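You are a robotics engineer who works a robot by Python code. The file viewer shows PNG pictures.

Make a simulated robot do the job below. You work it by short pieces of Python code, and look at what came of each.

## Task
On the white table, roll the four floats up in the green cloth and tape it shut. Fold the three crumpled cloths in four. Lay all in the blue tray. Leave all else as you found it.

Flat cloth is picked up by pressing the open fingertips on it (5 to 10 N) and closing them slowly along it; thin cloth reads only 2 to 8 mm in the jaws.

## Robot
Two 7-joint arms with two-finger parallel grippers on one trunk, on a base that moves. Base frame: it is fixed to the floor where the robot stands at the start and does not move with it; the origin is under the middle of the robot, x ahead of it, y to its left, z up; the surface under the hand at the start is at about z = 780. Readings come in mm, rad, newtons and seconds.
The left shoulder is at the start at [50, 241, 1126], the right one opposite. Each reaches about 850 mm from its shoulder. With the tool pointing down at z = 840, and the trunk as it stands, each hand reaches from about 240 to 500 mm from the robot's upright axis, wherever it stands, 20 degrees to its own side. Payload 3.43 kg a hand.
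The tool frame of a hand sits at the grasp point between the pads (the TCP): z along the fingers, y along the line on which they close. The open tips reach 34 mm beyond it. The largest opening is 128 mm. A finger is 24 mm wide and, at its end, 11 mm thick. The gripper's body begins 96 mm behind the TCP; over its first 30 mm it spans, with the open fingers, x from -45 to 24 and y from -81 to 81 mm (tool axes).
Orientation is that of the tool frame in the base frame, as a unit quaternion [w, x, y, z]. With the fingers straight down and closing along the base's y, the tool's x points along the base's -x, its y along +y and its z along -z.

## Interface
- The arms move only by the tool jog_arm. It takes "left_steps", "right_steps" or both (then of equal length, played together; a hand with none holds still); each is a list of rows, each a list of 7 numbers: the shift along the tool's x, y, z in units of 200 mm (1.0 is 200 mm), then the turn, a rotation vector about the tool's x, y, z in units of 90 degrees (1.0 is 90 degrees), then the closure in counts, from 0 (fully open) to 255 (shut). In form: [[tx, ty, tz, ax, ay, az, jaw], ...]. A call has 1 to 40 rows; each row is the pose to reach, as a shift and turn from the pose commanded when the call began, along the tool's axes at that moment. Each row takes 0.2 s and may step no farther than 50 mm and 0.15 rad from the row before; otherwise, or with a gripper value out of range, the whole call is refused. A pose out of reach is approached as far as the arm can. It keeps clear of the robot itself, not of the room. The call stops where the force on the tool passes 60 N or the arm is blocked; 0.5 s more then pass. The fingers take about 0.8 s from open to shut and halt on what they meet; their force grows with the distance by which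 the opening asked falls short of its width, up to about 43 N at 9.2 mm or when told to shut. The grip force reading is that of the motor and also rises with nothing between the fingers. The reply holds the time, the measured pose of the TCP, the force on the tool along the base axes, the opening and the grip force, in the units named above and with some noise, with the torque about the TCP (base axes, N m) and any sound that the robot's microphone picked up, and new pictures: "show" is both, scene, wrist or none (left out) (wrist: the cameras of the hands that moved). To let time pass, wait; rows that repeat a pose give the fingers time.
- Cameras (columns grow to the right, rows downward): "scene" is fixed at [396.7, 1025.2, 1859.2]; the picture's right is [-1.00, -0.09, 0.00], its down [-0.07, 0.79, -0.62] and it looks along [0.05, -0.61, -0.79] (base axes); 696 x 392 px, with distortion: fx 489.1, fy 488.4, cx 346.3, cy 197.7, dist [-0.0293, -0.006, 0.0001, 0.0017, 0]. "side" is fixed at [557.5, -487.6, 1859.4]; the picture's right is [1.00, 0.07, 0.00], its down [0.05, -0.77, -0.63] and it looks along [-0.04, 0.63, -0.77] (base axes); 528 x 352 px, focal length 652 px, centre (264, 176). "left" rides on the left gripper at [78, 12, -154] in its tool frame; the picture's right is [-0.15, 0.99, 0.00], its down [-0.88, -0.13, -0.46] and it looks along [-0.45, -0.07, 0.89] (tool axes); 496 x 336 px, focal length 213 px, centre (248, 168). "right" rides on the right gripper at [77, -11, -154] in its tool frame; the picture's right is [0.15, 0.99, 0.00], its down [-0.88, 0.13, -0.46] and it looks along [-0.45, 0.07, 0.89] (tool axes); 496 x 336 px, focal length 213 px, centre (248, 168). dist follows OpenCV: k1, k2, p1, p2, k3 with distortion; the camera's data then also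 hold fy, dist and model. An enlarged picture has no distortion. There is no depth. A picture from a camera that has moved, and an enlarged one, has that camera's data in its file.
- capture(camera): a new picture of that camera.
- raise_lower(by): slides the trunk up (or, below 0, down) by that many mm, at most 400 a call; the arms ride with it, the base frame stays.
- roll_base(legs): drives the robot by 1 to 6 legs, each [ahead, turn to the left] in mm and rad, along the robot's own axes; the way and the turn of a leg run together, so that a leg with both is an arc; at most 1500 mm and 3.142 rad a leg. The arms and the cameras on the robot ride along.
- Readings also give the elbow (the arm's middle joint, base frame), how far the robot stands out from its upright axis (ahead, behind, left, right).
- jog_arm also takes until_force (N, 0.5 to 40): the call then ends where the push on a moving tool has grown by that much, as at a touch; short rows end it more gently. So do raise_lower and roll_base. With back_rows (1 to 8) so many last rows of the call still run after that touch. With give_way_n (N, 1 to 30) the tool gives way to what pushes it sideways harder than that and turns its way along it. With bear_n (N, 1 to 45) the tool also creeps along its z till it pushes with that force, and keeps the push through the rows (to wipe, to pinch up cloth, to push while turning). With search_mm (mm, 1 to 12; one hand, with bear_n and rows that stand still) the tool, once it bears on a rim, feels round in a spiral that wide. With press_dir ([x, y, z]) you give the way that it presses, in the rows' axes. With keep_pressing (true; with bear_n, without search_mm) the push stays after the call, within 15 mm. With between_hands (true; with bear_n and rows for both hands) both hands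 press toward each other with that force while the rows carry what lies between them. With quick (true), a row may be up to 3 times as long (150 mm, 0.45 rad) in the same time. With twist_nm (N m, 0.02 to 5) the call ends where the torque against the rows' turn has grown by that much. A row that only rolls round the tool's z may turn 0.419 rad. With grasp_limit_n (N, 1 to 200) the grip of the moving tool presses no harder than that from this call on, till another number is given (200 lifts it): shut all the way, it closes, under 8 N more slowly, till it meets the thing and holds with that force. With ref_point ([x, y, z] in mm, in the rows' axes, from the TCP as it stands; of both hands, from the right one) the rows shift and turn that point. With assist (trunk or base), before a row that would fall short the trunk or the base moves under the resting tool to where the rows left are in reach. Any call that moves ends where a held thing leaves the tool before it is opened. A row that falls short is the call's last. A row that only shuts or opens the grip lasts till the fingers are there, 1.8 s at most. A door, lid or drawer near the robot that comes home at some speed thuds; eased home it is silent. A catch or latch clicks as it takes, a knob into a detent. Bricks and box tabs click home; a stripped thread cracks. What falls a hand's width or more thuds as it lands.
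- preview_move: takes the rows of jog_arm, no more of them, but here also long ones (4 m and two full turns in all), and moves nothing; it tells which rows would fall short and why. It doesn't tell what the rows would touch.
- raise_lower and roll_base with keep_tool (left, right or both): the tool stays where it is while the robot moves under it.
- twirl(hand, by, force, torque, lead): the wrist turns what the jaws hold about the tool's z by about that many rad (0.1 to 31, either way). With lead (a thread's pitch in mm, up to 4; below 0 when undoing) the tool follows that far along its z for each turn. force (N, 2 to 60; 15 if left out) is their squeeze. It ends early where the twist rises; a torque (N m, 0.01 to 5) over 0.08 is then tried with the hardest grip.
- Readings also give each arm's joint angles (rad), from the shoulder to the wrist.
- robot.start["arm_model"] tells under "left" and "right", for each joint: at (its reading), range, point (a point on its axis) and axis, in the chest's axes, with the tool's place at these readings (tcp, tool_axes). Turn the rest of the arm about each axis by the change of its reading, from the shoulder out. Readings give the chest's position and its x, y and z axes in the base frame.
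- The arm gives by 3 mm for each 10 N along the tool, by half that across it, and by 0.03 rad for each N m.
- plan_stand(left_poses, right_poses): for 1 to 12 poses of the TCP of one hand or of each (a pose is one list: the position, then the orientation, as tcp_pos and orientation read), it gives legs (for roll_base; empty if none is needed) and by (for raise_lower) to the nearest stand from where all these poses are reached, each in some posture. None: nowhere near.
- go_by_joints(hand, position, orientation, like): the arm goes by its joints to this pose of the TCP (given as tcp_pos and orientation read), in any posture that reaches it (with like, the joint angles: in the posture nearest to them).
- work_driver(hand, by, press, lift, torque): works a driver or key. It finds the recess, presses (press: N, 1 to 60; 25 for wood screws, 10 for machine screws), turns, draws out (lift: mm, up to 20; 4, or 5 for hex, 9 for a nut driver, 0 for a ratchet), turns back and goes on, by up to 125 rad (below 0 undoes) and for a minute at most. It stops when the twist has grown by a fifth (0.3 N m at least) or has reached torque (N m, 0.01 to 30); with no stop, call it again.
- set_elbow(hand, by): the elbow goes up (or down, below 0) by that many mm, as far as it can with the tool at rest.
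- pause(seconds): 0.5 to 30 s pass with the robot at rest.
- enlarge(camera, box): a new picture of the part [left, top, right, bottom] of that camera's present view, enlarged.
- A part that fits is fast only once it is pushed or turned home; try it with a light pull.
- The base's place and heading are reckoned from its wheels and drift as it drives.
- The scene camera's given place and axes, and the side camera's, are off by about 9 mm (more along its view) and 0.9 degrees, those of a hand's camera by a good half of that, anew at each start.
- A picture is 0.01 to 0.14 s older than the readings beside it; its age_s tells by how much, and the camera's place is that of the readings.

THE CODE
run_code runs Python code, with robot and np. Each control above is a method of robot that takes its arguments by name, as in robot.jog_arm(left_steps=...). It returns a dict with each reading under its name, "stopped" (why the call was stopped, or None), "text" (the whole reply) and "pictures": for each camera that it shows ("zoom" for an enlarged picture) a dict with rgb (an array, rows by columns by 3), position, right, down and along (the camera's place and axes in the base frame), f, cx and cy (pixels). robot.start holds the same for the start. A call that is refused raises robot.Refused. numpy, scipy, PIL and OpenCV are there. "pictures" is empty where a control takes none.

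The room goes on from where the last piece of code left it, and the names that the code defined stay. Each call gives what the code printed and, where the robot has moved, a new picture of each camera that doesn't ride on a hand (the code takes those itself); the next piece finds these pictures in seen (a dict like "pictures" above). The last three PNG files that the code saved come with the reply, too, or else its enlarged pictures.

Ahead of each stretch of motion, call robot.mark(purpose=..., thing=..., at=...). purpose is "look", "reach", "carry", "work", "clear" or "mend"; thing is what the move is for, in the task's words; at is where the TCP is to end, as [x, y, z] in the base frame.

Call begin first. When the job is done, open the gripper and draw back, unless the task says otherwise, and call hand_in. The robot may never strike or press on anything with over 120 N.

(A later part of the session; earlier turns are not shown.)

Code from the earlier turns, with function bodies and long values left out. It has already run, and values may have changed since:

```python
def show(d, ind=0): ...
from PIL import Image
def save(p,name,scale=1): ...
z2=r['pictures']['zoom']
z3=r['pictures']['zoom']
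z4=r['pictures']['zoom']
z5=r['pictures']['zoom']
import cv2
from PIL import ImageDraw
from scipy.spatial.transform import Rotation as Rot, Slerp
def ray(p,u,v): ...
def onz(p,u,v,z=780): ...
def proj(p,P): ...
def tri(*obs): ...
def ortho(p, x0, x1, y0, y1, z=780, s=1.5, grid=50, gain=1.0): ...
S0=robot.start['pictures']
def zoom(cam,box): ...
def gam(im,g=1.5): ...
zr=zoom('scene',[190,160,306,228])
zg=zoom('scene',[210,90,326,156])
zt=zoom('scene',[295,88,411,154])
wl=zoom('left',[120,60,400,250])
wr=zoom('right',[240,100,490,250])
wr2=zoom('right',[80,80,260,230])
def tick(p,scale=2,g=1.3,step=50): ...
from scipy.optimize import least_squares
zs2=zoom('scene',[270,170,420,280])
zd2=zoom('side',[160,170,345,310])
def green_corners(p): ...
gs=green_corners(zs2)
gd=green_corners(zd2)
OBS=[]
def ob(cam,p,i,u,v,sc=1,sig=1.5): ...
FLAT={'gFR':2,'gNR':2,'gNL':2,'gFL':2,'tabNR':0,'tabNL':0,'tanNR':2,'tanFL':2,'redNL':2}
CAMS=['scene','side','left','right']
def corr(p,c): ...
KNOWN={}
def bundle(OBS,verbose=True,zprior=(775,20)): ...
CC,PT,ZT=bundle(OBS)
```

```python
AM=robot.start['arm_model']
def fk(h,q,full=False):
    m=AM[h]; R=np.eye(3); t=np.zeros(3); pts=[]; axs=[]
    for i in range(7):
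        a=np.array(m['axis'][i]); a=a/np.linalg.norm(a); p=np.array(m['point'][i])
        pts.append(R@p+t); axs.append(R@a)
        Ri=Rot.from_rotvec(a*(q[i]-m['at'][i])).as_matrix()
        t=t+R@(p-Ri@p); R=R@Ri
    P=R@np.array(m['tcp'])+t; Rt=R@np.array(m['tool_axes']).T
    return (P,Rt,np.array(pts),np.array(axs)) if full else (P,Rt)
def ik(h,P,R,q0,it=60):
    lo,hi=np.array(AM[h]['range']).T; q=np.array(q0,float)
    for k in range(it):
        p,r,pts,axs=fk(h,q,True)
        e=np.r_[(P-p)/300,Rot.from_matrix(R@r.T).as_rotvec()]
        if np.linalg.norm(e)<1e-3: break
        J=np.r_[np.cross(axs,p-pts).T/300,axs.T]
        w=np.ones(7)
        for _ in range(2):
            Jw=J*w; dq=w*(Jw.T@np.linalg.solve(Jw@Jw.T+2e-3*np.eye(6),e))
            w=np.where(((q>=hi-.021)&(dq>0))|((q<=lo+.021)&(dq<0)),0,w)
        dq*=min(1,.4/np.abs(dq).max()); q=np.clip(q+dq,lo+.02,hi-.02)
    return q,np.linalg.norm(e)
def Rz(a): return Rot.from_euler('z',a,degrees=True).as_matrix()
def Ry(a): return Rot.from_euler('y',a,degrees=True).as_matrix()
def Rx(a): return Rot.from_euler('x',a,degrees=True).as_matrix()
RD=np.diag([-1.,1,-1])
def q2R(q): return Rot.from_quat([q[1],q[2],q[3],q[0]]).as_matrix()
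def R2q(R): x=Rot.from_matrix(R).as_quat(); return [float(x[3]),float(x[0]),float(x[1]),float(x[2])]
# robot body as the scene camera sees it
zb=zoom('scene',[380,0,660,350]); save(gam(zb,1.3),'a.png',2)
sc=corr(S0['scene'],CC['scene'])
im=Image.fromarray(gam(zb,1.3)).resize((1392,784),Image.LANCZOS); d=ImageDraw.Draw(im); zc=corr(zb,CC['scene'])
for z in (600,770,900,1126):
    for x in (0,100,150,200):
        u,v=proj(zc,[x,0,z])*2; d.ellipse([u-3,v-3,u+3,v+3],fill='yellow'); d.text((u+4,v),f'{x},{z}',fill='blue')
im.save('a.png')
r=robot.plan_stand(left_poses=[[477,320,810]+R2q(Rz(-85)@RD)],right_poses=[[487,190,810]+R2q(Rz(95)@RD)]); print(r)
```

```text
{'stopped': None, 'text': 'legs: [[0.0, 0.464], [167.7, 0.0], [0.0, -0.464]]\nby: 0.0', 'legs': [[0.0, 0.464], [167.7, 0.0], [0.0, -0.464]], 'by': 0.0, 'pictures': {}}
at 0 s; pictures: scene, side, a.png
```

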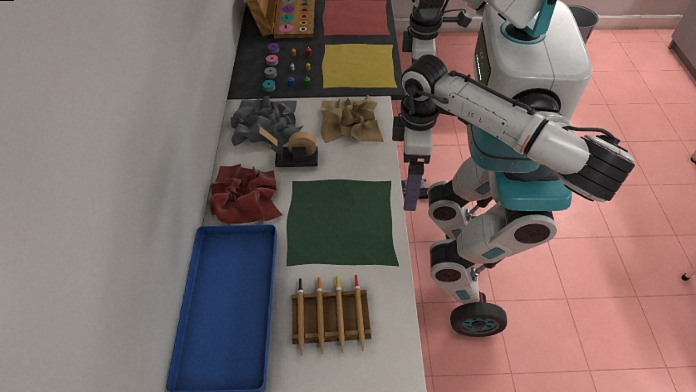

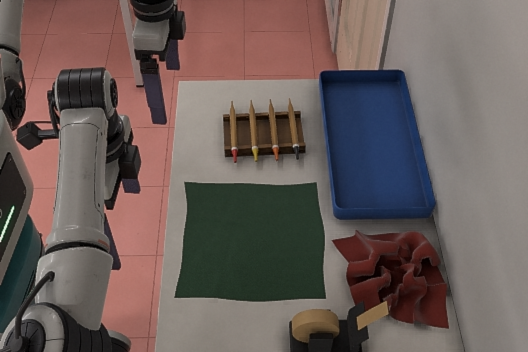

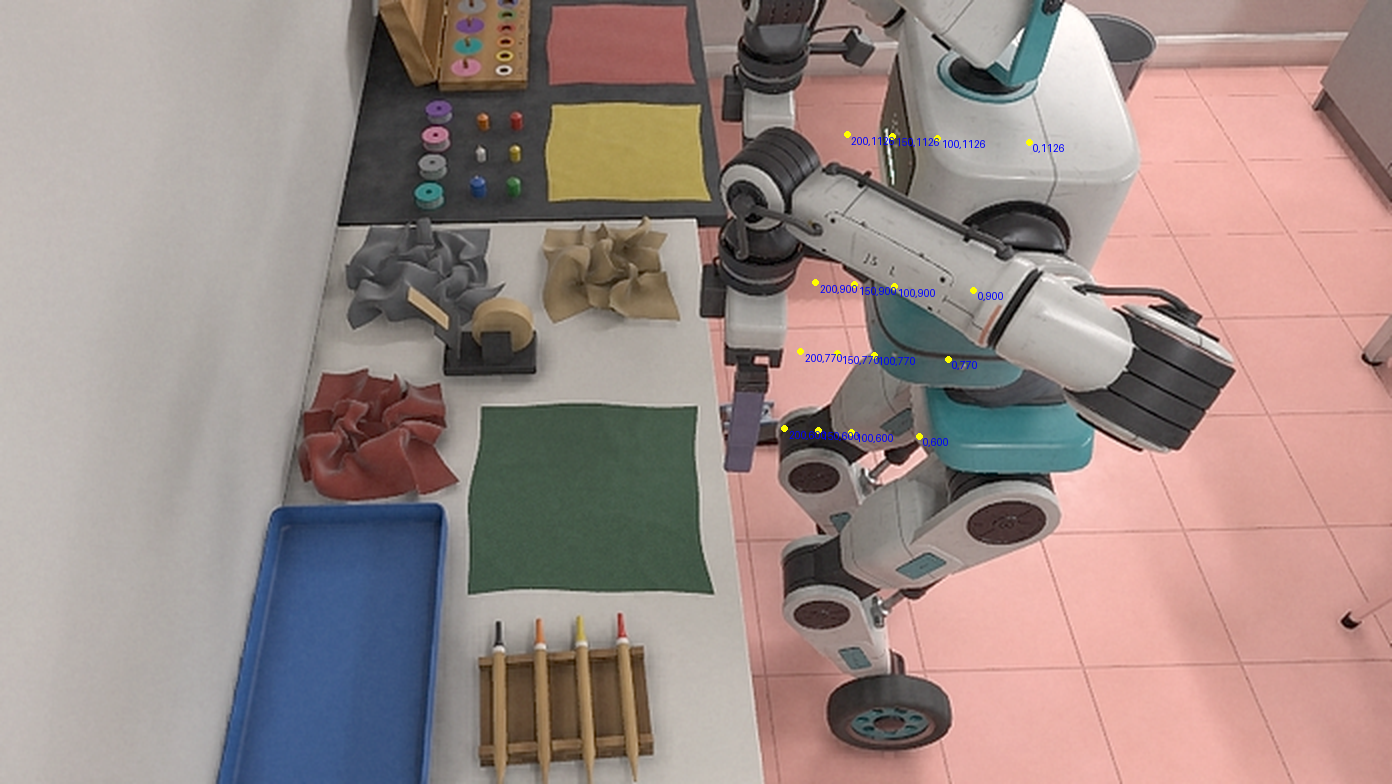

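```python
ST=dict(robot.start)
def cur(h): return np.array(ST[h+'_tcp_pos'],float), q2R(ST[h+'_orientation'])
def row(P0,R0,P,R,j):
    return [float(v) for v in R0.T@(np.asarray(P)-P0)/200]+[float(v) for v in Rot.from_matrix(R0.T@R).as_rotvec()/(np.pi/2)]+[float(j)]
def brief(t): return '\n'.join(l for l in t.split('\n') if not any(l.startswith(k) for k in ('chest axes','stands out')))
def prev(h,poses,base=None):
    P0,R0=cur(h); rs=[]
    for P,R in poses:
        P=np.array(P,float)
        if base is not None:
            B=Rz(-base[2]); P=B@(P-[base[0],base[1],0]); R=B@R
        rs.append(row(P0,R0,P,R,0))
    return robot.preview_move(**{h+'_steps':rs})
def RL(phi=0,yaw=5): return Rz(yaw)@Ry(-phi)@Rz(-90)@RD   # closing along x, camera to +y; phi>0: body leans to the robot
def RR(phi=0,yaw=5): return Rz(yaw)@Ry(-phi)@Rz(90)@RD
print(RL(30,0).round(2))
B=(90,200,5)
for name,h,ps in [
 ('floats','left',[([409,527,900],RL()),([409,527,822],RL()),([544,546,822],RL()),([560,270,815],RL())]),
 ('L tilt','left',[([520,320,900],RL()),([590,330,805],RL())]+[([520,320,830],RL(p)) for p in (-15,-30,-45,0,30,60,80,100)]),
 ('R tilt','right',[([530,190,900],RR()),([600,200,805],RR())]+[([530,190,830],RR(p)) for p in (-15,-30,-45,0,30,60,80,100)]),
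 ('tape R','right',[([600,46,1000],RR()),([715,46,920],RR())]),
 ('tape R2','right',[([600,46,1000],RL()),([715,46,920],RL())]),
 ]:
    print(name, prev(h,ps,B)['text'])
```

```text
[[-0.    0.87  0.5 ]
 [ 1.    0.    0.  ]
 [-0.    0.5  -0.87]]
floats left hand would fall short: row 4 (row 4: joint 1, 2 at its end (1 is at the shoulder); short by 192.0 mm and 0.0 rad; another posture of the arm reaches the last pose; with assist the robot looks for a place from which the rows are in reach)
L tilt left hand would fall short: row 1, 2, 3, 4, 5, 6, 7, 8, 9, 10 (row 1: joint 1, 2 at its end (1 is at the shoulder); short by 57.0 mm and 0.244 rad; another posture of the arm reaches the last pose; with assist the robot looks for a place from which the rows are in reach)
R tilt right hand would fall short: row 1, 2, 3, 4, 5, 6, 7, 10 (row 1: joint 7 at its end (1 is at the shoulder); short by 46.0 mm and 0.279 rad; another posture of the arm reaches the last pose; with assist the robot looks for a place from which the rows are in reach)
tape R right hand would fall short: row 1, 2 (row 1: joint 6, 7 at its end (1 is at the shoulder); short by 99.0 mm and 0.471 rad; another posture of the arm reaches the last pose; with assist the robot looks for a place from which the rows are in reach)
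tape R2 every row is in reach
at 0 s; pictures: scene, side
```

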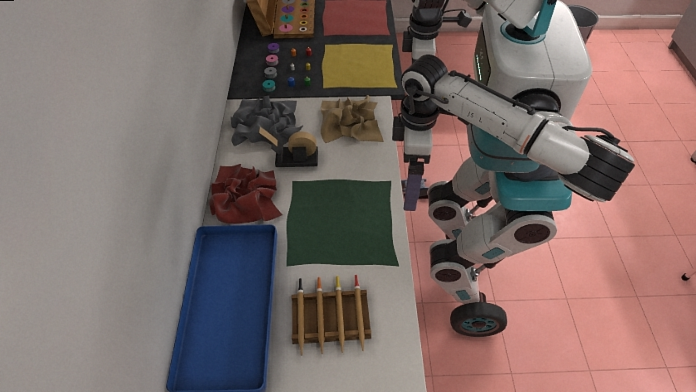

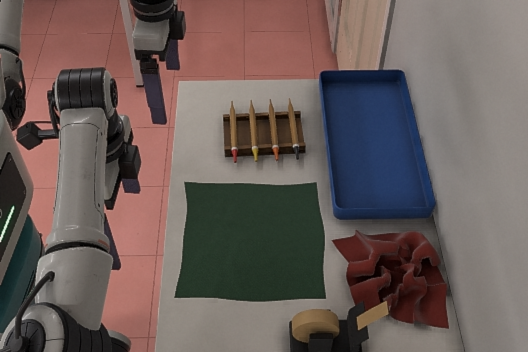

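```python
CH=np.array([0,0,1126.3])
def tochest(P,R,base,cz=1126.3):
    Bm=Rz(-base[2]); return Bm@(np.array(P,float)-[base[0],base[1],cz]), Bm@R
rng=np.random.default_rng(0)
def sols(h,P,R,base,n=60,cz=1126.3):
    p,r=tochest(P,R,base,cz); lo,hi=np.array(AM[h]['range']).T; out=[]
    for k in range(n):
        q,e=ik(h,p,r,lo+(hi-lo)*rng.uniform(.1,.9,7))
        if e<2e-3: out.append((min((q-lo).min(),(hi-q).min()),q,fk(h,q,True)[2][3]))
    return out
def summ(h,P,R,base,n=60):
    o=sols(h,P,R,base,n); best={}
    for m,q,e in o:
        k=(q[1]>np.pi/2,q[5]>0)
        if k not in best or m>best[k][0]: best[k]=(m,q,e)
    for k,(m,q,e) in sorted(best.items()): print('   ',int(k[0]),int(k[1]),round(m,2),q.round(2),e.round(0))
    if not best: print('    none')
for nm,h,P,R in [('float','left',[480,535,822],RL()),('L0','left',[520,320,830],RL()),('L-30','left',[500,320,830],RL(-30)),('L70','left',[520,320,830],RL(70)),('Ldown','left',[480,380,810],Rz(5)@RD),('Ldown180','left',[480,380,810],Rz(185)@RD),('Lcamin','left',[520,320,830],RR()),
                 ('R0','right',[530,190,830],RR()),('R-30','right',[510,190,830],RR(-30)),('R70','right',[530,190,830],RR(70)),('Rdown','right',[480,100,810],Rz(5)@RD),('tape','right',[715,46,920],RR()),('tape2','right',[715,46,920],RL())]:
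    print(nm); summ(h,P,R,B)
```

```text
float
    0 0 0.58 [ 1.71  1.07 -1.97  1.94  1.54 -1.29 -0.71] [214. 504.  16.]
    0 1 0.58 [ 1.48  1.1  -1.69  1.94 -1.68  1.4   2.42] [208. 508. -16.]
    1 0 0.18 [-0.91  2.38  0.43  1.94  1.87 -0.84 -0.78] [244. 448. 127.]
    1 1 0.19 [-0.92  2.38  0.44  1.94 -1.28  0.85  2.36] [243. 450. 125.]
L0
    0 0 0.69 [ 1.64  0.44 -1.85  1.74  1.59 -1.32 -0.28] [339. 355.  14.]
    0 1 0.2 [ 1.22  0.45 -1.33  1.74 -1.87  1.7   2.81] [322. 357. -94.]
L-30
    0 0 0.49 [ 1.66  0.24 -2.05  1.24  2.23 -1.51 -0.73] [355. 296.  19.]
    0 1 0.22 [ 1.36  0.3  -1.54  1.24 -1.32  1.79  2.54] [346. 314. -61.]
L70
    0 0 0.33 [-0.36 -0.06 -0.57  2.19 -0.85 -0.81 -0.98] [ -43.  211. -295.]
    0 1 0.33 [-0.19  0.16 -0.74  2.19  2.29  1.03  2.41] [   8.  278. -306.]
Ldown
    0 0 0.41 [ 1.23  0.69 -1.43  1.95  1.3  -1.6   1.24] [288. 423. -82.]
    0 1 0.56 [ 1.53  0.68 -1.78  1.95 -1.69  1.36 -1.86] [303. 421. -16.]
Ldown180
    0 0 0.56 [ 1.64  0.65 -1.92  1.95  1.51 -1.26 -1.85] [307. 415.  11.]
    0 1 0.56 [ 1.49  0.69 -1.74  1.95 -1.71  1.39  1.28] [302. 422. -23.]
Lcamin
    0 0 0.15 [ 1.49  0.46 -1.66  1.74  1.48 -1.46  2.85] [335. 362. -24.]
    0 1 0.68 [ 1.67  0.43 -1.89  1.74 -1.52  1.29 -0.28] [339. 353.  23.]
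R0
    0 0 0.5 [ 1.44  0.37 -1.6   1.68  1.44 -1.51 -0.25] [ 344. -333.  -40.]
    0 1 0.21 [ 2.03  0.11 -2.36  1.68 -1.06  0.87  2.76] [ 333. -260.  126.]
R-30
    0 0 0.24 [ 1.38  0.2  -1.56  1.17  1.84 -1.77 -0.57] [ 352. -283.  -59.]
    0 1 0.4 [ 1.72  0.09 -2.17  1.17 -0.75  1.45  2.38] [ 358. -254.   34.]
R70
    0 0 0.39 [ 0.3   0.36 -1.23  2.12 -0.76 -1.47 -0.34] [ 143. -332. -282.]
    0 1 0.39 [-0.23  0.01 -0.75  2.12  2.19  0.98  2.36] [  -5. -231. -305.]
Rdown
    0 0 0.48 [ 1.61  0.65 -1.89  2.03  1.47 -1.29  1.39] [ 309. -413.    5.]
    0 1 0.48 [ 1.32  0.68 -1.56  2.03 -1.81  1.52 -1.79] [ 295. -422.  -62.]
tape
    0 0 0.52 [ 1.76  0.39 -1.88  0.95  1.85 -1.48 -1.05] [ 340. -341.   50.]
    0 1 0.3 [ 1.53  0.4  -1.36  0.95 -1.72  1.71  2.11] [ 343. -343.   -8.]
tape2
    0 0 0.54 [ 1.82  0.36 -2.03  0.95  1.98 -1.42  2.07] [ 339. -334.   66.]
    0 1 0.55 [ 1.82  0.37 -2.02  0.95 -1.17  1.43 -1.07] [ 339. -335.   64.]
at 0 s; pictures: none, as the robot has not moved
```

```python
print('thing on floor',onz(S0['left'],128/1.5,113/1.5,20),onz(S0['right'],(955-744)/1.5,48/1.5,20))
print('leg R',onz(wr2,765/2.5,45/2.5,0),'leg L',onz(wr,565/2.5,30/2.5,0))
print('chair',onz(S0['scene'],685,277,0),'wheel',onz(S0['scene'],478,322,100),'bin',onz(S0['scene'],580,30,0))
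x=y=0;th=0
legs=[[0,1.5],[128,0],[133,-1.413]]
for L,a in legs:
    c=L if a==0 else L*np.sin(a/2)/(a/2); x+=c*np.cos(th+a/2); y+=c*np.sin(th+a/2); th+=a
print(x,y,th)
```

```text
thing on floor [ 185.67 -508.59   20.  ] [ 180.48 -481.69   20.  ]
leg R [ 403.43 -210.17    0.  ] leg L [318.72 672.35   0.  ]
chair [-976.99 -112.47    0.  ] wheel [-37.25 214.   100.  ] bin [ -907.69 -1972.77     0.  ]
94.76591490028088 214.79112833405557 0.08699999999999997
at 0 s; pictures: none, as the robot has not moved
```

```python
def upd(r,pr=True):
    for k,v in r.items():
        if k not in('pictures','text'): ST[k]=v
    if pr: print(brief(r['text']))
    return r
robot.mark(purpose='reach',thing='floats and green cloth',at=[380,590,1100])
r=upd(robot.roll_base(legs=legs))
```

```text
time_s: 8.3
left_tcp_pos: [374.8, 588.1, 1100.5]
left_orientation: [-0.001, -0.049, 0.999, 0.0]
left_wrist_force: [0.6, 1.2, -0.4]
left_wrist_torque: [-0.1, 0.13, 0.11]
left_width: 128.0
left_grasp_force: 0.1
left_joint angles: [0.058, 2.143, 0.365, 2.033, 2.271, -1.648, 0.581]
left_elbow: [104.0, 713.0, 1301.0]
right_tcp_pos: [385.3, 301.2, 1095.8]
right_orientation: [-0.001, -0.049, 0.999, 0.002]
right_wrist_force: [-0.6, -0.9, 0.4]
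right_wrist_torque: [0.17, -0.22, -0.01]
right_width: 128.0
right_grasp_force: 0.0
right_joint angles: [2.007, 0.031, -1.314, 1.662, -1.101, 1.772, -1.405]
right_elbow: [444.0, 14.0, 1262.0]
trunk travel left (down, up): [-298.0, 103.0]
robot x, y, heading: [94.3, 211.0, 0.094]
chest position: [94.4, 211.9, 1126.3]
at 8 s; pictures: scene, side
```

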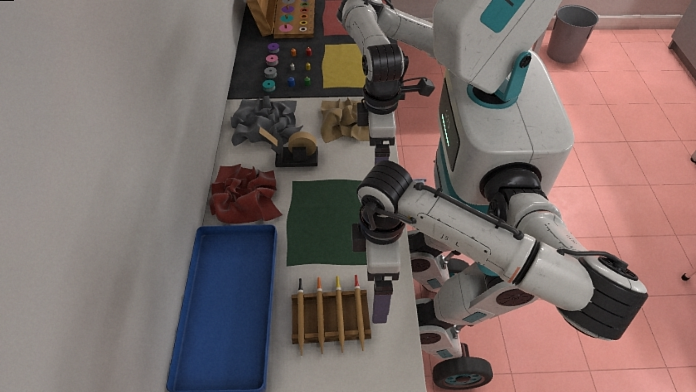

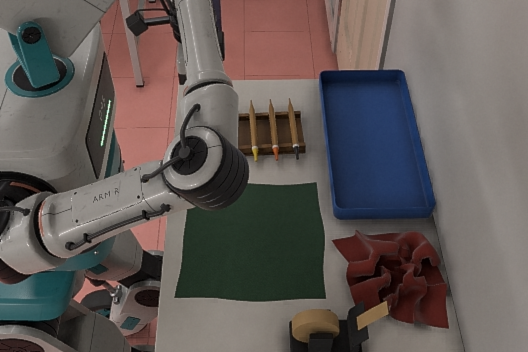

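```python
def cap(c): return robot.capture(camera=c)['pictures'][c]
cl1=cap('left'); cr1=cap('right')
wl1=zoom('left',[100,50,380,240]); wr1=zoom('right',[110,60,420,260])
def basenow():
    c=ST['chest position']; a=ST['chest axes'][0]
    return (c[0],c[1],np.degrees(np.arctan2(a[1],a[0])))
def ikw(h,P,R,q0=None):
    p,r=tochest(P,R,basenow(),ST['chest position'][2])
    return ik(h,p,r,ST[h+'_joint angles'] if q0 is None else q0)
def simjoint(h,q1):
    q0=np.array(ST[h+'_joint angles']); b=basenow()
    for s in np.linspace(0,1,7):
        p,r,pts,_=fk(h,q0+(q1-q0)*s,True); W=lambda v: Rz(b[2])@v+[b[0],b[1],1126.3]
        print(W(p).round(0),'elbow',W(pts[3]).round(0))
PL=[544,546,930]; ql,e=ikw('left',PL,RL(0,8.2),[1.6,.8,-1.8,1.8,1.5,-1.3,-.6]); print(ql,e); simjoint('left',ql)
PR=[500,-20,1010]; qr,e=ikw('right',PR,RR(0,5),[1.5,.8,-1.6,1.8,1.5,-1.5,-.5]); print(qr,e); simjoint('right',qr)
save(tick(wl1,2.5),'a.png'); save(tick(wr1,2.5),'b.png')
```

```text
[ 1.79  0.93 -1.74  1.69  1.7  -1.56 -0.78] 2.268863238286079e-05
[ 375.  588. 1101.] elbow [ 104.  713. 1301.]
[ 378.  638. 1072.] elbow [  73.  742. 1239.]
[ 396.  652. 1025.] elbow [  79.  761. 1174.]
[430. 631. 978.] elbow [ 118.  767. 1125.]
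[470. 589. 944.] elbow [ 178.  761. 1104.]
[508. 553. 927.] elbow [ 242.  742. 1119.]
[544. 546. 930.] elbow [ 293.  712. 1166.]
[ 1.8   1.08 -1.43  2.04  1.83 -1.82 -0.55] 0.00012611504729332577
[ 385.  301. 1096.] elbow [ 445.   14. 1262.]
[ 302.  366. 1165.] elbow [ 452.  -40. 1251.]
[ 344.  401. 1306.] elbow [ 450.  -93. 1236.]
[ 511.  367. 1369.] elbow [ 439. -143. 1219.]
[ 660.  257. 1275.] elbow [ 418. -191. 1201.]
[ 653.  114. 1105.] elbow [ 389. -233. 1183.]
[ 500.  -20. 1010.] elbow [ 353. -270. 1166.]
at 8 s; pictures: a.png, b.png
```

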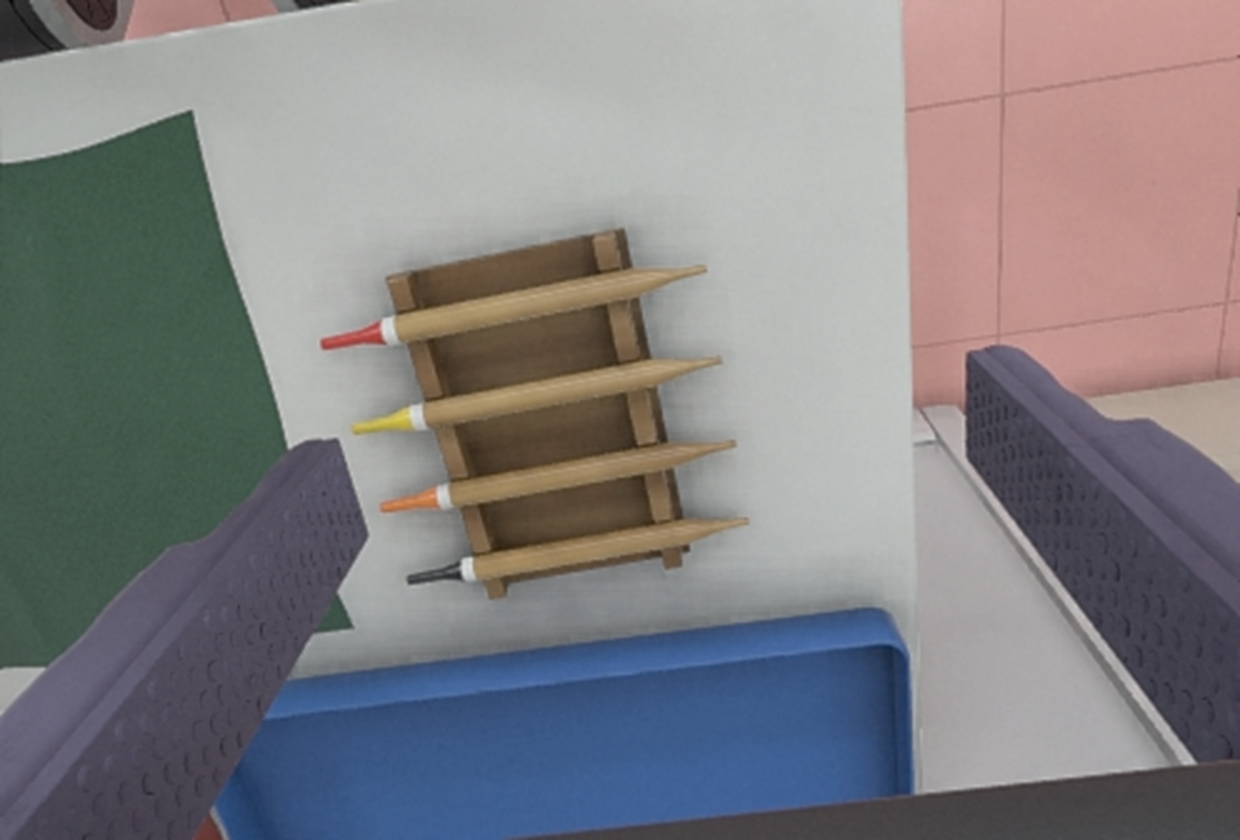

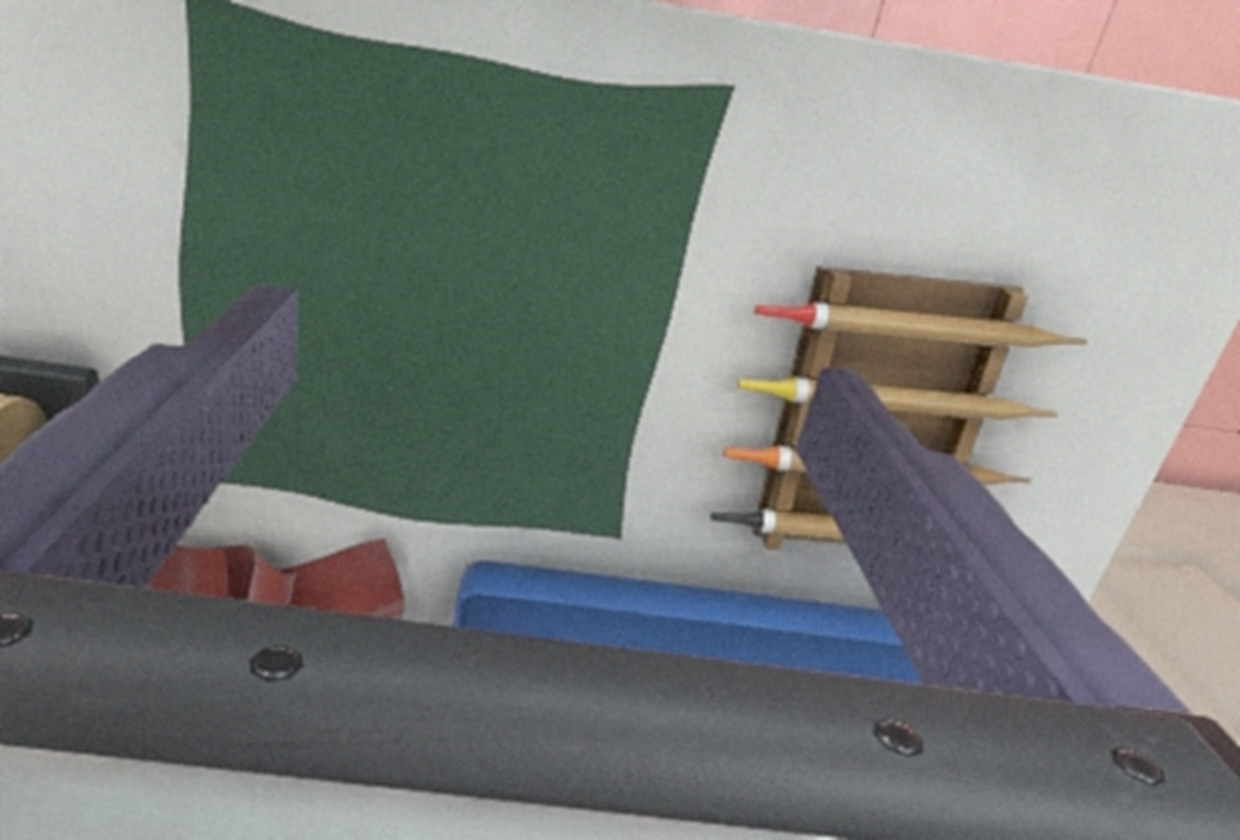

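```python
ql,e=ikw('left',PL,RL(0,8.2),[1.45,.9,-1.6,1.7,1.5,-1.5,-.6]); print(ql,e)
robot.mark(purpose='reach',thing='black-tipped float',at=[544,546,930])
r=upd(robot.go_by_joints(hand='left',position=[544,546,930],orientation=R2q(RL(0,8.2)),like=[float(v) for v in ql]))
wl2=cap('left'); save(tick(wl2,2.5),'a.png')
```

```text
[ 1.62  0.94 -1.51  1.69  1.61 -1.66 -0.77] 0.0008168062204817543
time_s: 11.9
left_tcp_pos: [544.2, 546.4, 930.3]
left_orientation: [-0.003, 0.654, 0.756, -0.001]
left_wrist_force: [-0.2, -0.1, -0.7]
left_wrist_torque: [0.04, 0.1, -0.1]
left_width: 128.0
left_grasp_force: 0.0
left_joint angles: [1.578, 0.929, -1.454, 1.682, 1.59, -1.696, -0.77]
left_elbow: [297.0, 712.0, 1130.0]
right_tcp_pos: [384.9, 301.5, 1095.9]
right_orientation: [0.0, -0.05, 0.999, 0.002]
right_wrist_force: [-0.3, -0.7, -1.0]
right_wrist_torque: [0.23, -0.04, 0.05]
right_width: 128.0
right_grasp_force: 0.2
right_joint angles: [2.007, 0.03, -1.314, 1.662, -1.101, 1.773, -1.405]
right_elbow: [444.0, 14.0, 1262.0]
trunk travel left (down, up): [-298.0, 103.0]
robot x, y, heading: [94.2, 211.0, 0.096]
chest position: [94.1, 212.0, 1125.9]
at 12 s; pictures: scene, side, a.png
```

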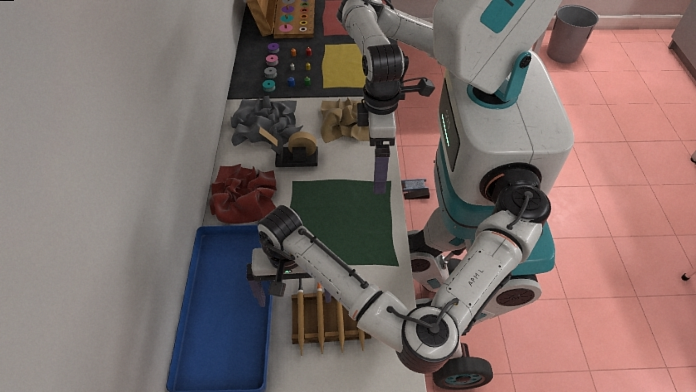

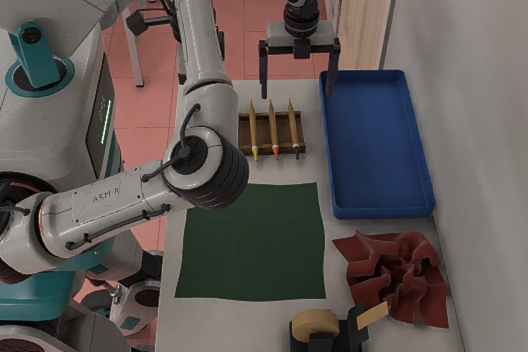

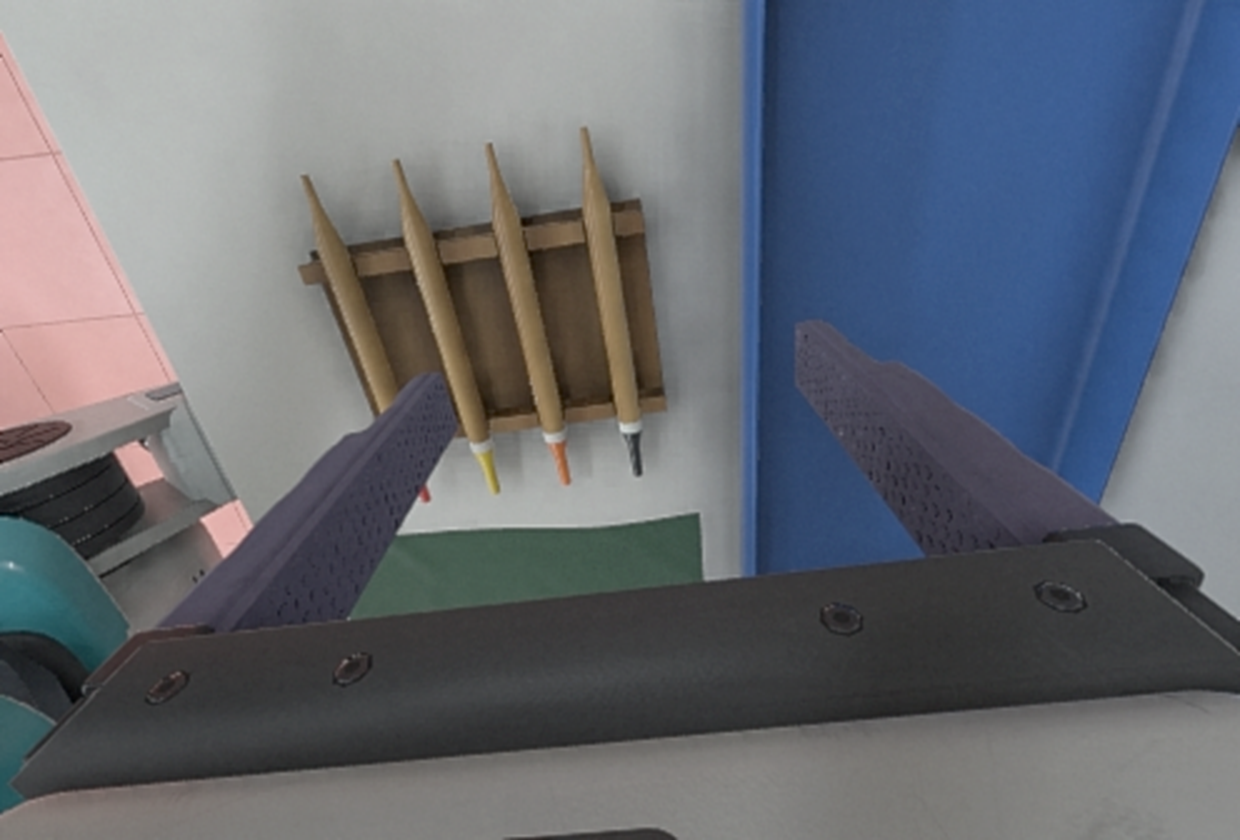

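```python
PR=[430,-130,980]; qr,e=ikw('right',PR,RR(0,5),[1.3,1.0,-1.4,2.1,1.5,-1.7,-.6]); print(qr,e)
robot.mark(purpose='reach',thing='green cloth',at=PR)
try:
    r=upd(robot.go_by_joints(hand='right',position=PR,orientation=R2q(RR(0,5)),like=[float(v) for v in qr]))
except robot.Refused as ex: print('refused',ex)
```

```text
[ 1.5   1.56 -1.16  2.26  1.8  -1.84 -0.83] 5.93561261929312e-06
time_s: 17.3
left_tcp_pos: [544.1, 546.3, 930.2]
left_orientation: [-0.002, 0.654, 0.756, -0.001]
left_wrist_force: [1.3, 1.2, 0.4]
left_wrist_torque: [-0.18, 0.16, 0.1]
left_width: 128.0
left_grasp_force: 0.0
left_joint angles: [1.576, 0.929, -1.454, 1.684, 1.59, -1.695, -0.768]
left_elbow: [297.0, 712.0, 1130.0]
right_tcp_pos: [429.4, -130.2, 979.8]
right_orientation: [-0.003, 0.737, -0.676, 0.001]
right_wrist_force: [-0.3, 0.6, 0.0]
right_wrist_torque: [-0.04, 0.02, -0.1]
right_width: 128.0
right_grasp_force: 0.0
right_joint angles: [1.429, 1.566, -1.084, 2.262, 1.794, -1.831, -0.833]
right_elbow: [218.0, -329.0, 1133.0]
trunk travel left (down, up): [-298.0, 103.0]
robot x, y, heading: [94.2, 211.0, 0.096]
chest position: [94.1, 212.0, 1126.4]
at 17 s; pictures: scene, side
```

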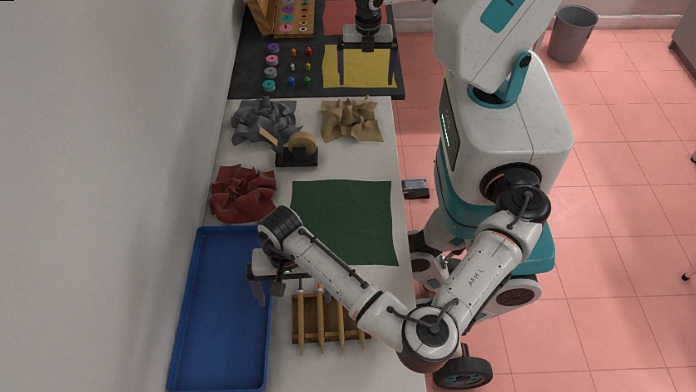

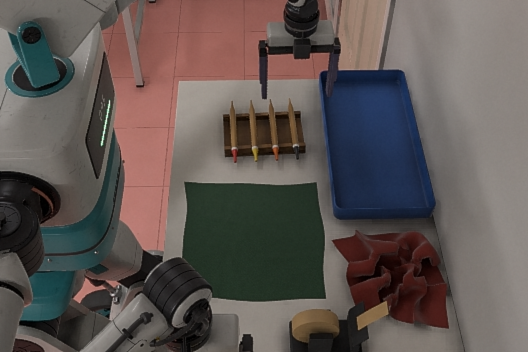

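```python
wl3=zoom('left',[100,30,360,220]); cr2=cap('right')
zdf=zoom('side',[250,50,350,115]); zsf=zoom('scene',[320,40,420,100])
print({k:ST[k] for k in ('left_tcp_pos','right_tcp_pos')})
save(tick(wl3,2.5),'a.png'); save(tick(cr2,2.5),'b.png')
def tipmarks(p,h,w=128,sc=2,g=1.5):
    im=Image.fromarray(gam(p,g)).resize((int(p['rgb'].shape[1]*sc),int(p['rgb'].shape[0]*sc)),Image.LANCZOS); d=ImageDraw.Draw(im)
    P,R=cur(h)
    for sy in(-1,1):
        c=[proj(p,P+R@np.array([x,sy*y,34]))*sc for x,y in[(-12,w/2),(12,w/2),(12,w/2+11),(-12,w/2+11),(-12,w/2)]]
        d.line([tuple(v) for v in c],fill='yellow')
    return np.array(im)
a=tipmarks(corr(zdf,CC['side']),'left'); b=tipmarks(corr(zsf,CC['scene']),'right',sc=1056/696)
save(np.concatenate([a,b],0),'c.png')
```

```text
{'left_tcp_pos': [544.1, 546.3, 930.2], 'right_tcp_pos': [429.4, -130.2, 979.8]}
at 17 s; pictures: a.png, b.png, c.png
```

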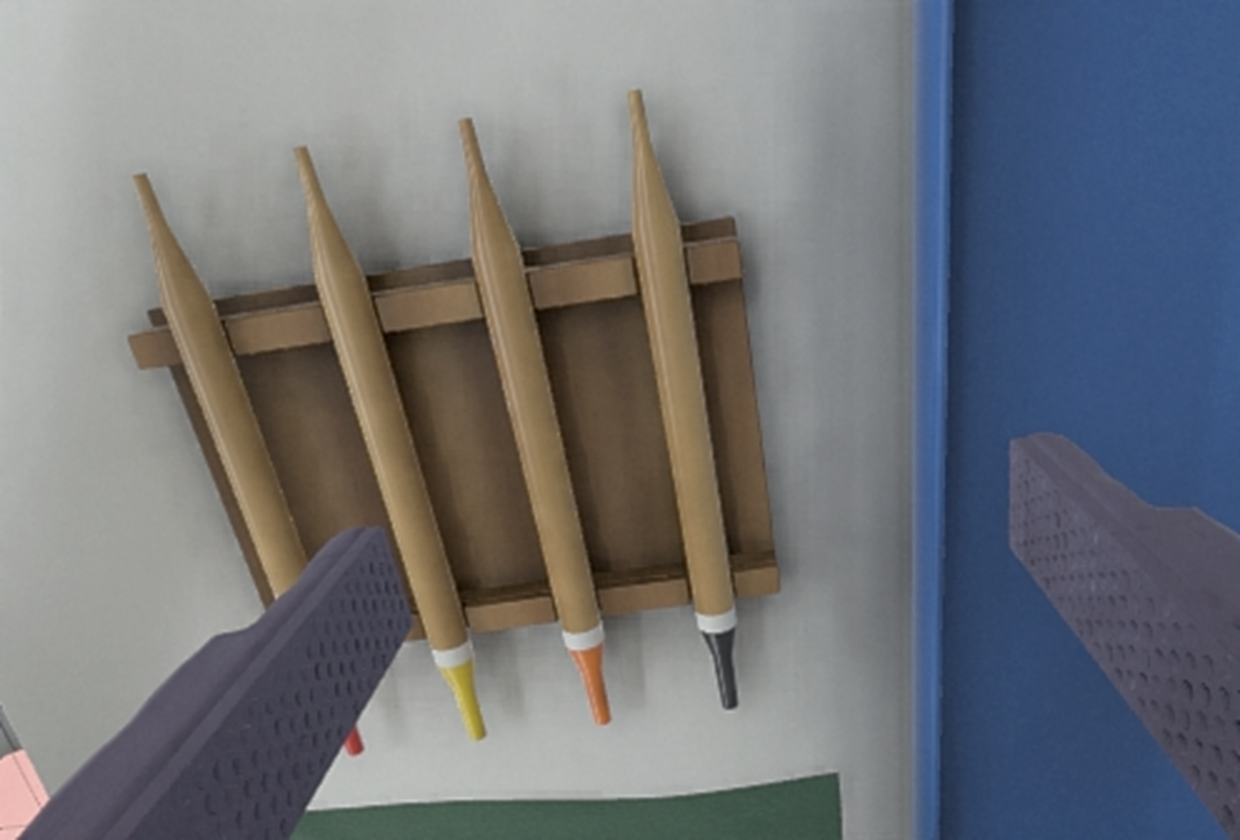

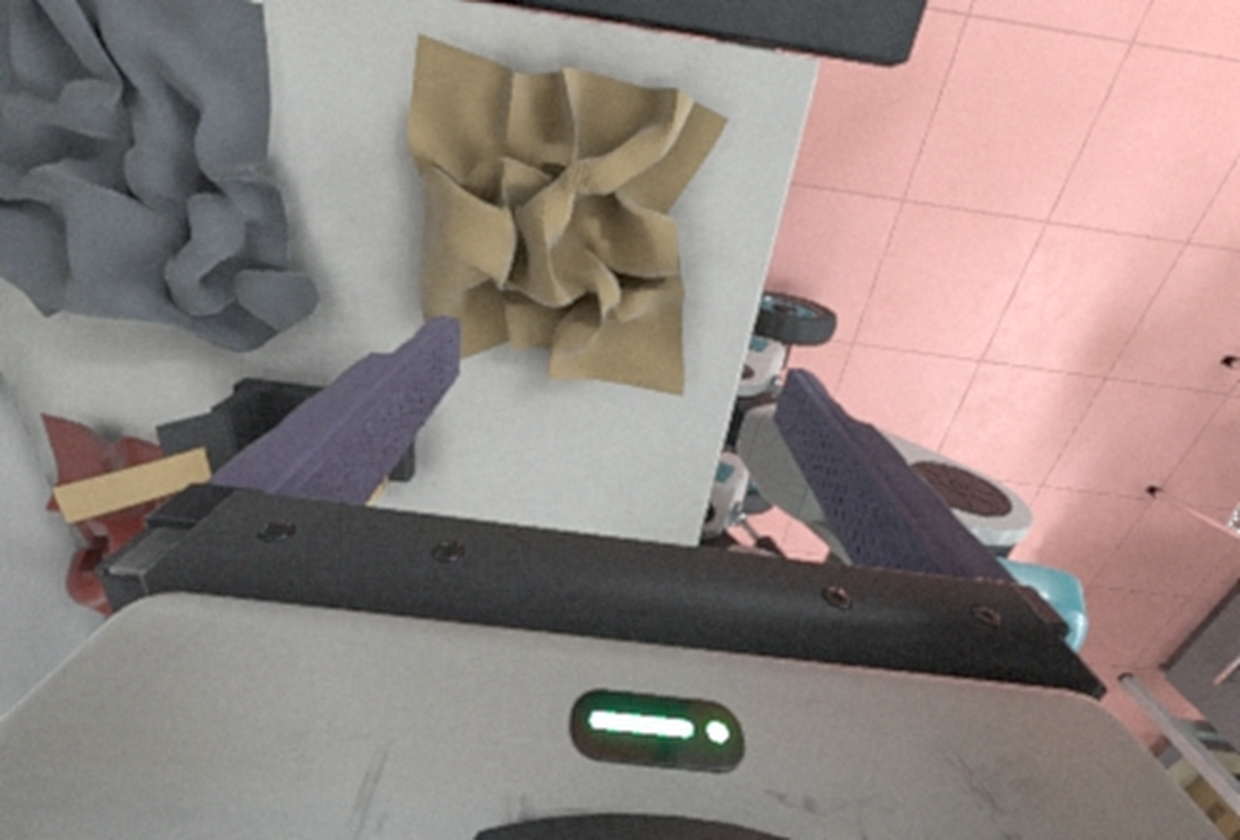

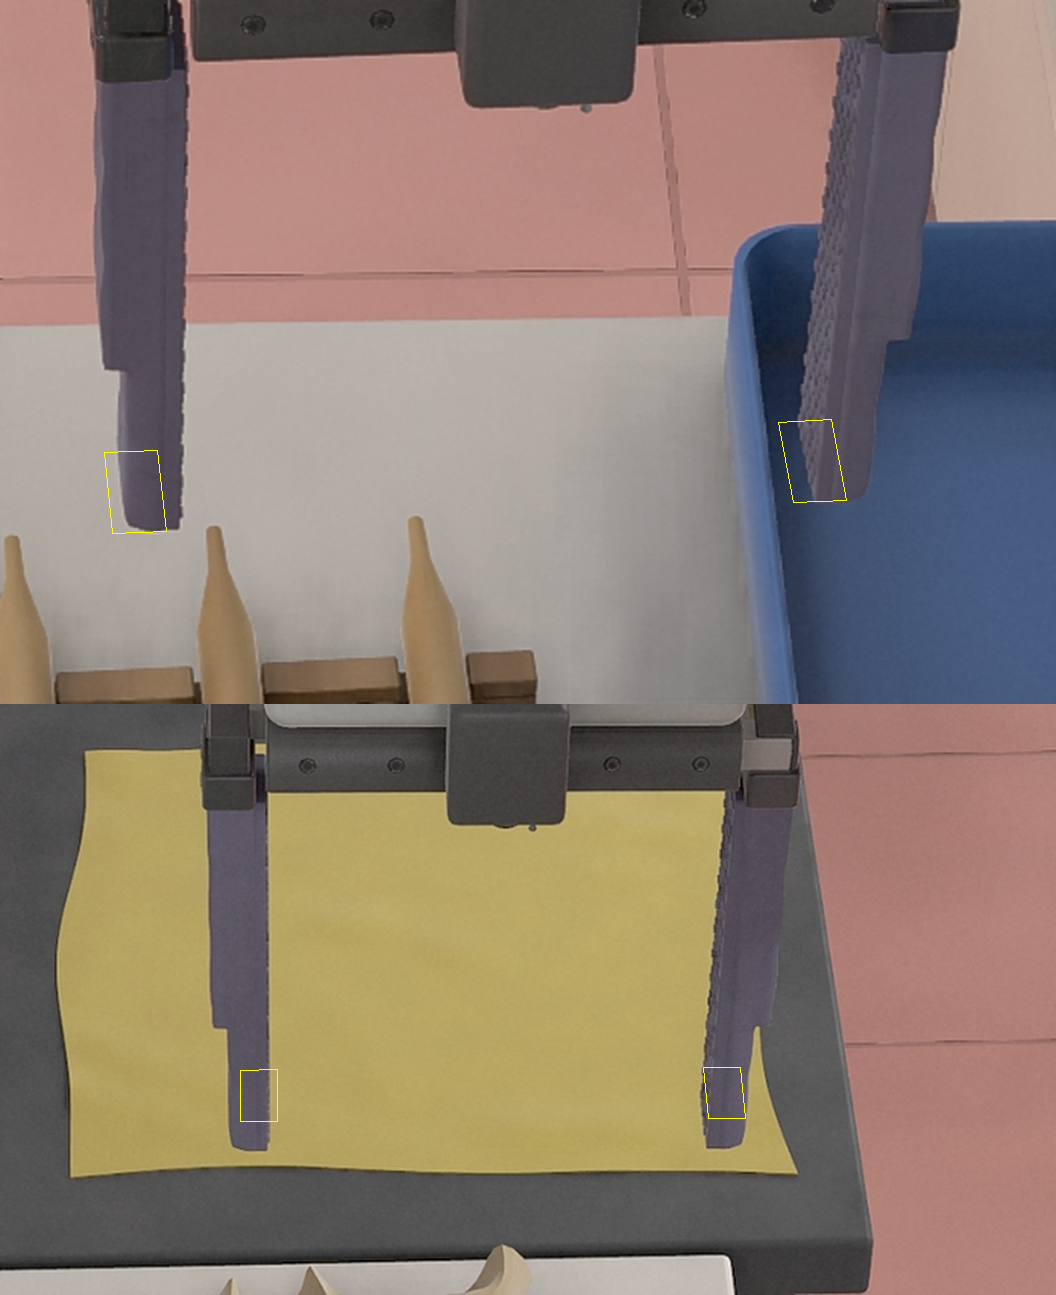

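```python
OBS=[o for o in OBS if o[0] in('scene','side')]
for k,g in {0:(322,345),1:(353,430),2:(381,508),3:(408,581),4:(706,269),5:(721,360),6:(736,443),7:(748,521)}.items(): ob('left',wl1,'f%d'%k,*g,2.5,1)
ob('left',wl1,'gNL',193,110,2.5,1); ob('left',wl1,'gFL',354,629,2.5,1)
for k,g in {0:(756,310),1:(739,384),2:(724,454),3:(711,517),4:(1086,341),5:(1057,413),6:(1031,480)}.items(): ob('right',wr1,'f%d'%k,*g,2.5,1)
ob('right',wr1,'gNL',734,86,2.5,1); ob('right',wr1,'gFL',621,538,2.5,1); ob('right',wr1,'redNL',386,539,2.5,1)
for k,g in {0:(356,753),1:(479,738),2:(603,722),3:(730,707),4:(140,176),5:(300,148),6:(465,120),7:(635,91)}.items(): ob('left',wl3,'f%d'%k,*g,2.5,1)
ob('left',wl3,'gFL',838,772,2.5,1)
for i,g in {'tanNR':(728,120),'tanNL':(683,395),'t0':(53,487),'t1':(69,524),'t2':(204,448),'t3':(211,479)}.items(): ob('right',cr2,i,*g,2.5,.7)
def tipk(h,sy,x):
    P,R=cur(h); i=f'{h}{sy}{x}'; KNOWN[i]=(P+R@np.array([x,sy*64,34]),.8); return i
ob('side',zdf,tipk('left',-1,-12),180,529,2,2); ob('side',zdf,tipk('left',1,-12),815,499,2,2)
ob('scene',zsf,tipk('right',-1,-12),269,445,1056/696,2); ob('scene',zsf,tipk('right',1,-12),707,444,1056/696,2)
for sy,x,g in[(-1,12,(386,528)),(-1,-12,(413,622)),(1,12,(1010,441)),(1,-12,(1010,545))]: ob('left',wl3,tipk('left',sy,x),*g,2.5,1.2)
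for sy,x,g in[(-1,12,(459,319)),(-1,-12,(459,373)),(1,12,(788,370)),(1,-12,(775,420))]: ob('right',cr2,tipk('right',sy,x),*g,2.5,.8)
CC,PT,ZT=bundle(OBS)
for k,v in PT.items(): print(k,v.round(1), (v-KNOWN[k][0]).round(1) if k in KNOWN else '')
p=corr(wl3,CC['left'])
print('dia',np.linalg.norm(onz(p,650/2.5,400/2.5,PT['f3'][2])-onz(p,703/2.5,394/2.5,PT['f3'][2])))
```

```text
zt 778.4483419206194 1.3263440130270425 cost 24.229695181064706
scene [0.3  0.22 0.49] [ 1.6 -5.3 14.2]
side [ 0.4  -0.43 -0.25] [-0.9  0.8 -5. ]
left [ 0.16 -0.01 -0.16] [ 1.  -0.2  5.5]
right [ 0.27 -0.37 -0.3 ] [ 0.4  4.3 -8.1]
out scene redNL [-0.3  1.7]
f0 [420.6 424.1 802.3] 
f1 [465.2 430.1 801.4] 
f2 [509.9 436.9 801.1] 
f3 [554.3 443.5 801.3] 
f4 [393.  611.8 801.7] 
f5 [437.4 618.5 801.7] 
f6 [482.  625.1 801.5] 
f7 [526.8 631.7 801.9] 
gFL [597.2 399.3 779.7] 
gFR [621.3 120.7 780. ] 
gNL [315.6 378.8 780.1] 
gNR [340.9 100.  780.7] 
left-1-12 [481.5 525.6 896.2] [-0.8  0.4 -0.2]
left-112 [478.8 548.6 896.7] [-0.1 -0.4  0.2]
left1-12 [609.5 544.2 895.8] [ 0.5  0.5 -0.1]
left112 [605.9 567.2 896.1] [ 0.3 -0.2  0.2]
redNL [631.1 246.9 783.3] 
right-1-12 [ 493.1 -113.1  945.9] [ 0.8 -0.5 -0.3]
right-112 [ 495.  -136.6  946.2] [ 0.6 -0.   0.1]
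right1-12 [ 364.4 -123.8  945.4] [-0.4 -0.2 -0. ]
right112 [ 366.8 -147.   945.6] [-0.1  0.6  0.2]
t0 [717.   29.7 901. ] 
t1 [714.7  54.2 901.4] 
t2 [674.2  25.9 845.6] 
t3 [671.6  49.6 846.5] 
tabNL [250.3 697.8 778.4] 
tabNR [ 350.3 -276.1  778.4] 
tanFL [544.1 -37.5 780.4] 
tanNL [367.1 -57.4 778.9] 
tanNR [ 392.4 -236.   780.6] 
dia 15.871513914557736
at 17 s; pictures: none, as the robot has not moved
```

```python
CMD={h:cur(h) for h in('left','right')}; JAW={'left':128.,'right':128.}
def cnt(w): return float(np.clip(255*(1-w/128),0,255))
def track(h,wps,durs,smooth):
    P0,R0=CMD[h]; Ps=[P0]; Rs=[R0]; Ws=[JAW[h]]
    for w in wps:
        Ps.append(Ps[-1] if w[0] is None else np.array(w[0],float)); Rs.append(Rs[-1] if w[1] is None else w[1]); Ws.append(Ws[-1] if w[2] is None else w[2])
    T=np.r_[0,np.cumsum(durs)]; n=int(np.ceil((T[-1]+smooth)/.2-1e-6)); k=(n*.2-smooth)/T[-1]; T=T*k
    sl=Slerp(T,Rot.from_matrix(np.array(Rs))); Ps=np.array(Ps); out=[]
    for i in range(1,n+1):
        ts=np.clip(i*.2-np.linspace(0,smooth,9),0,T[-1])
        P=np.array([np.interp(ts,T,Ps[:,a]).mean() for a in range(3)]); R=sl(ts).mean().as_matrix()
        out.append((P,R,float(np.interp(min(i*.2-smooth/2,T[-1]) if i<n else T[-1],T,Ws))))
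    return out
def autodur(h,wps,v,om):
    P,R=CMD[h]; d=[]
    for w in wps:
        P1=P if w[0] is None else np.array(w[0],float); R1=R if w[1] is None else w[1]
        vv=w[3] if len(w)>3 else v
        d.append(max(np.linalg.norm(P1-P)/vv,np.linalg.norm(Rot.from_matrix(R.T@R1).as_rotvec())/om,.2)); P,R=P1,R1
    return np.array(d)
def plan(left=None,right=None,v=200,om=.68,durs=None,smooth=.4,hold=0):
    W={h:w for h,w in(('left',left),('right',right)) if w}
    D={h:(np.array(durs[h] if isinstance(durs,dict) else durs,float) if durs is not None else autodur(h,w,v,om)) for h,w in W.items()}
    if len(W)==2 and durs is None:
        if len(left)==len(right): D['left']=D['right']=np.maximum(D['left'],D['right'])
        else:
            m=max(d.sum() for d in D.values()); D={h:d*m/d.sum() for h,d in D.items()}
    TR={h:track(h,W[h],D[h],smooth) for h in W}
    n=max(len(t) for t in TR.values())+hold
    return {h:t+[t[-1]]*(n-len(t)) for h,t in TR.items()}
def short(r):
    s=f"t={r['time_s']} stopped={r['stopped']}"
    for h in('left','right'):
        s+=f"\n {h} {r[h+'_tcp_pos']} err={(np.array(r[h+'_tcp_pos'])-CMD[h][0]).round(1)} F={r[h+'_wrist_force']} w={r[h+'_width']} g={r[h+'_grasp_force']} q={np.round(r[h+'_joint angles'],2).tolist()}"
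    keys=('time_s','left_','right_','trunk travel','robot x','stands out','chest')
    ex=[l for l in r['text'].split('\n') if not l.startswith(keys) or 'mean' in l]
    return s+('\n '+'\n '.join(ex) if ex else '')
def run(TR,dry=False,pr=True,**kw):
    n=len(next(iter(TR.values()))); r=None
    if dry:
        idx=np.unique(np.linspace(0,n-1,min(n,40)).round().astype(int))
        return robot.preview_move(**{h+'_steps':[row(*CMD[h],t[i][0],t[i][1],cnt(t[i][2])) for i in idx] for h,t in TR.items()})['text']
    for a in range(0,n,40):
        r=robot.jog_arm(**{h+'_steps':[row(*CMD[h],P,R,cnt(w)) for P,R,w in t[a:a+40]] for h,t in TR.items()},**kw); upd(r,False)
        for h,t in TR.items():
            P,R,w=t[min(a+39,n-1)]; JAW[h]=w
            CMD[h]=cur(h) if (r['stopped'] or 'bear_n' in kw or np.linalg.norm(cur(h)[0]-P)>12) else (P,R)
        if r['stopped']: break
    if pr: print(short(r))
    return r
def move(left=None,right=None,v=200,om=.68,durs=None,smooth=.4,hold=0,check=True,**kw):
    TR=plan(left,right,v,om,durs,smooth,hold)
    if check:
        t=run(TR,dry=True)
        if 'fall short' in t: raise RuntimeError(t)
    return run(TR,**kw)
def grip(left=None,right=None,n=1,**kw):
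    return run({h:[(*CMD[h],w)]*n for h,w in(('left',left),('right',right)) if w is not None},**kw)
FL=[(PT['f%d'%k]+PT['f%d'%(k+4)])/2 for k in (3,2,1,0)]
g=FL[0]*[1,1,0]
robot.mark(purpose='reach',thing='black-tipped float',at=[float(g[0]),float(g[1]),829.5])
r=move(left=[(g+[0,0,865],RL(0,8.3),35,90),(g+[0,0,829.5],None,35,70)])
w=cap('left'); save(tick(w,2),'a.png')
```

```text
t=19.4 stopped=None
 left [540.6, 537.5, 829.2] err=[ 0.1 -0.1 -0.3] F=[1.0, 1.4, 1.1] w=34.8 g=0.0 q=[1.38, 0.92, -1.51, 1.7, 1.45, -1.5, -0.74]
 right [429.7, -129.8, 979.7] err=[ 0.3  0.4 -0.1] F=[-0.4, 0.6, 0.0] w=128.0 g=0.2 q=[1.43, 1.56, -1.08, 2.26, 1.79, -1.83, -0.83]
 left joints allow a turn about the tool's z of: [2.269, -3.665]
at 19 s; pictures: scene, side, a.png
```

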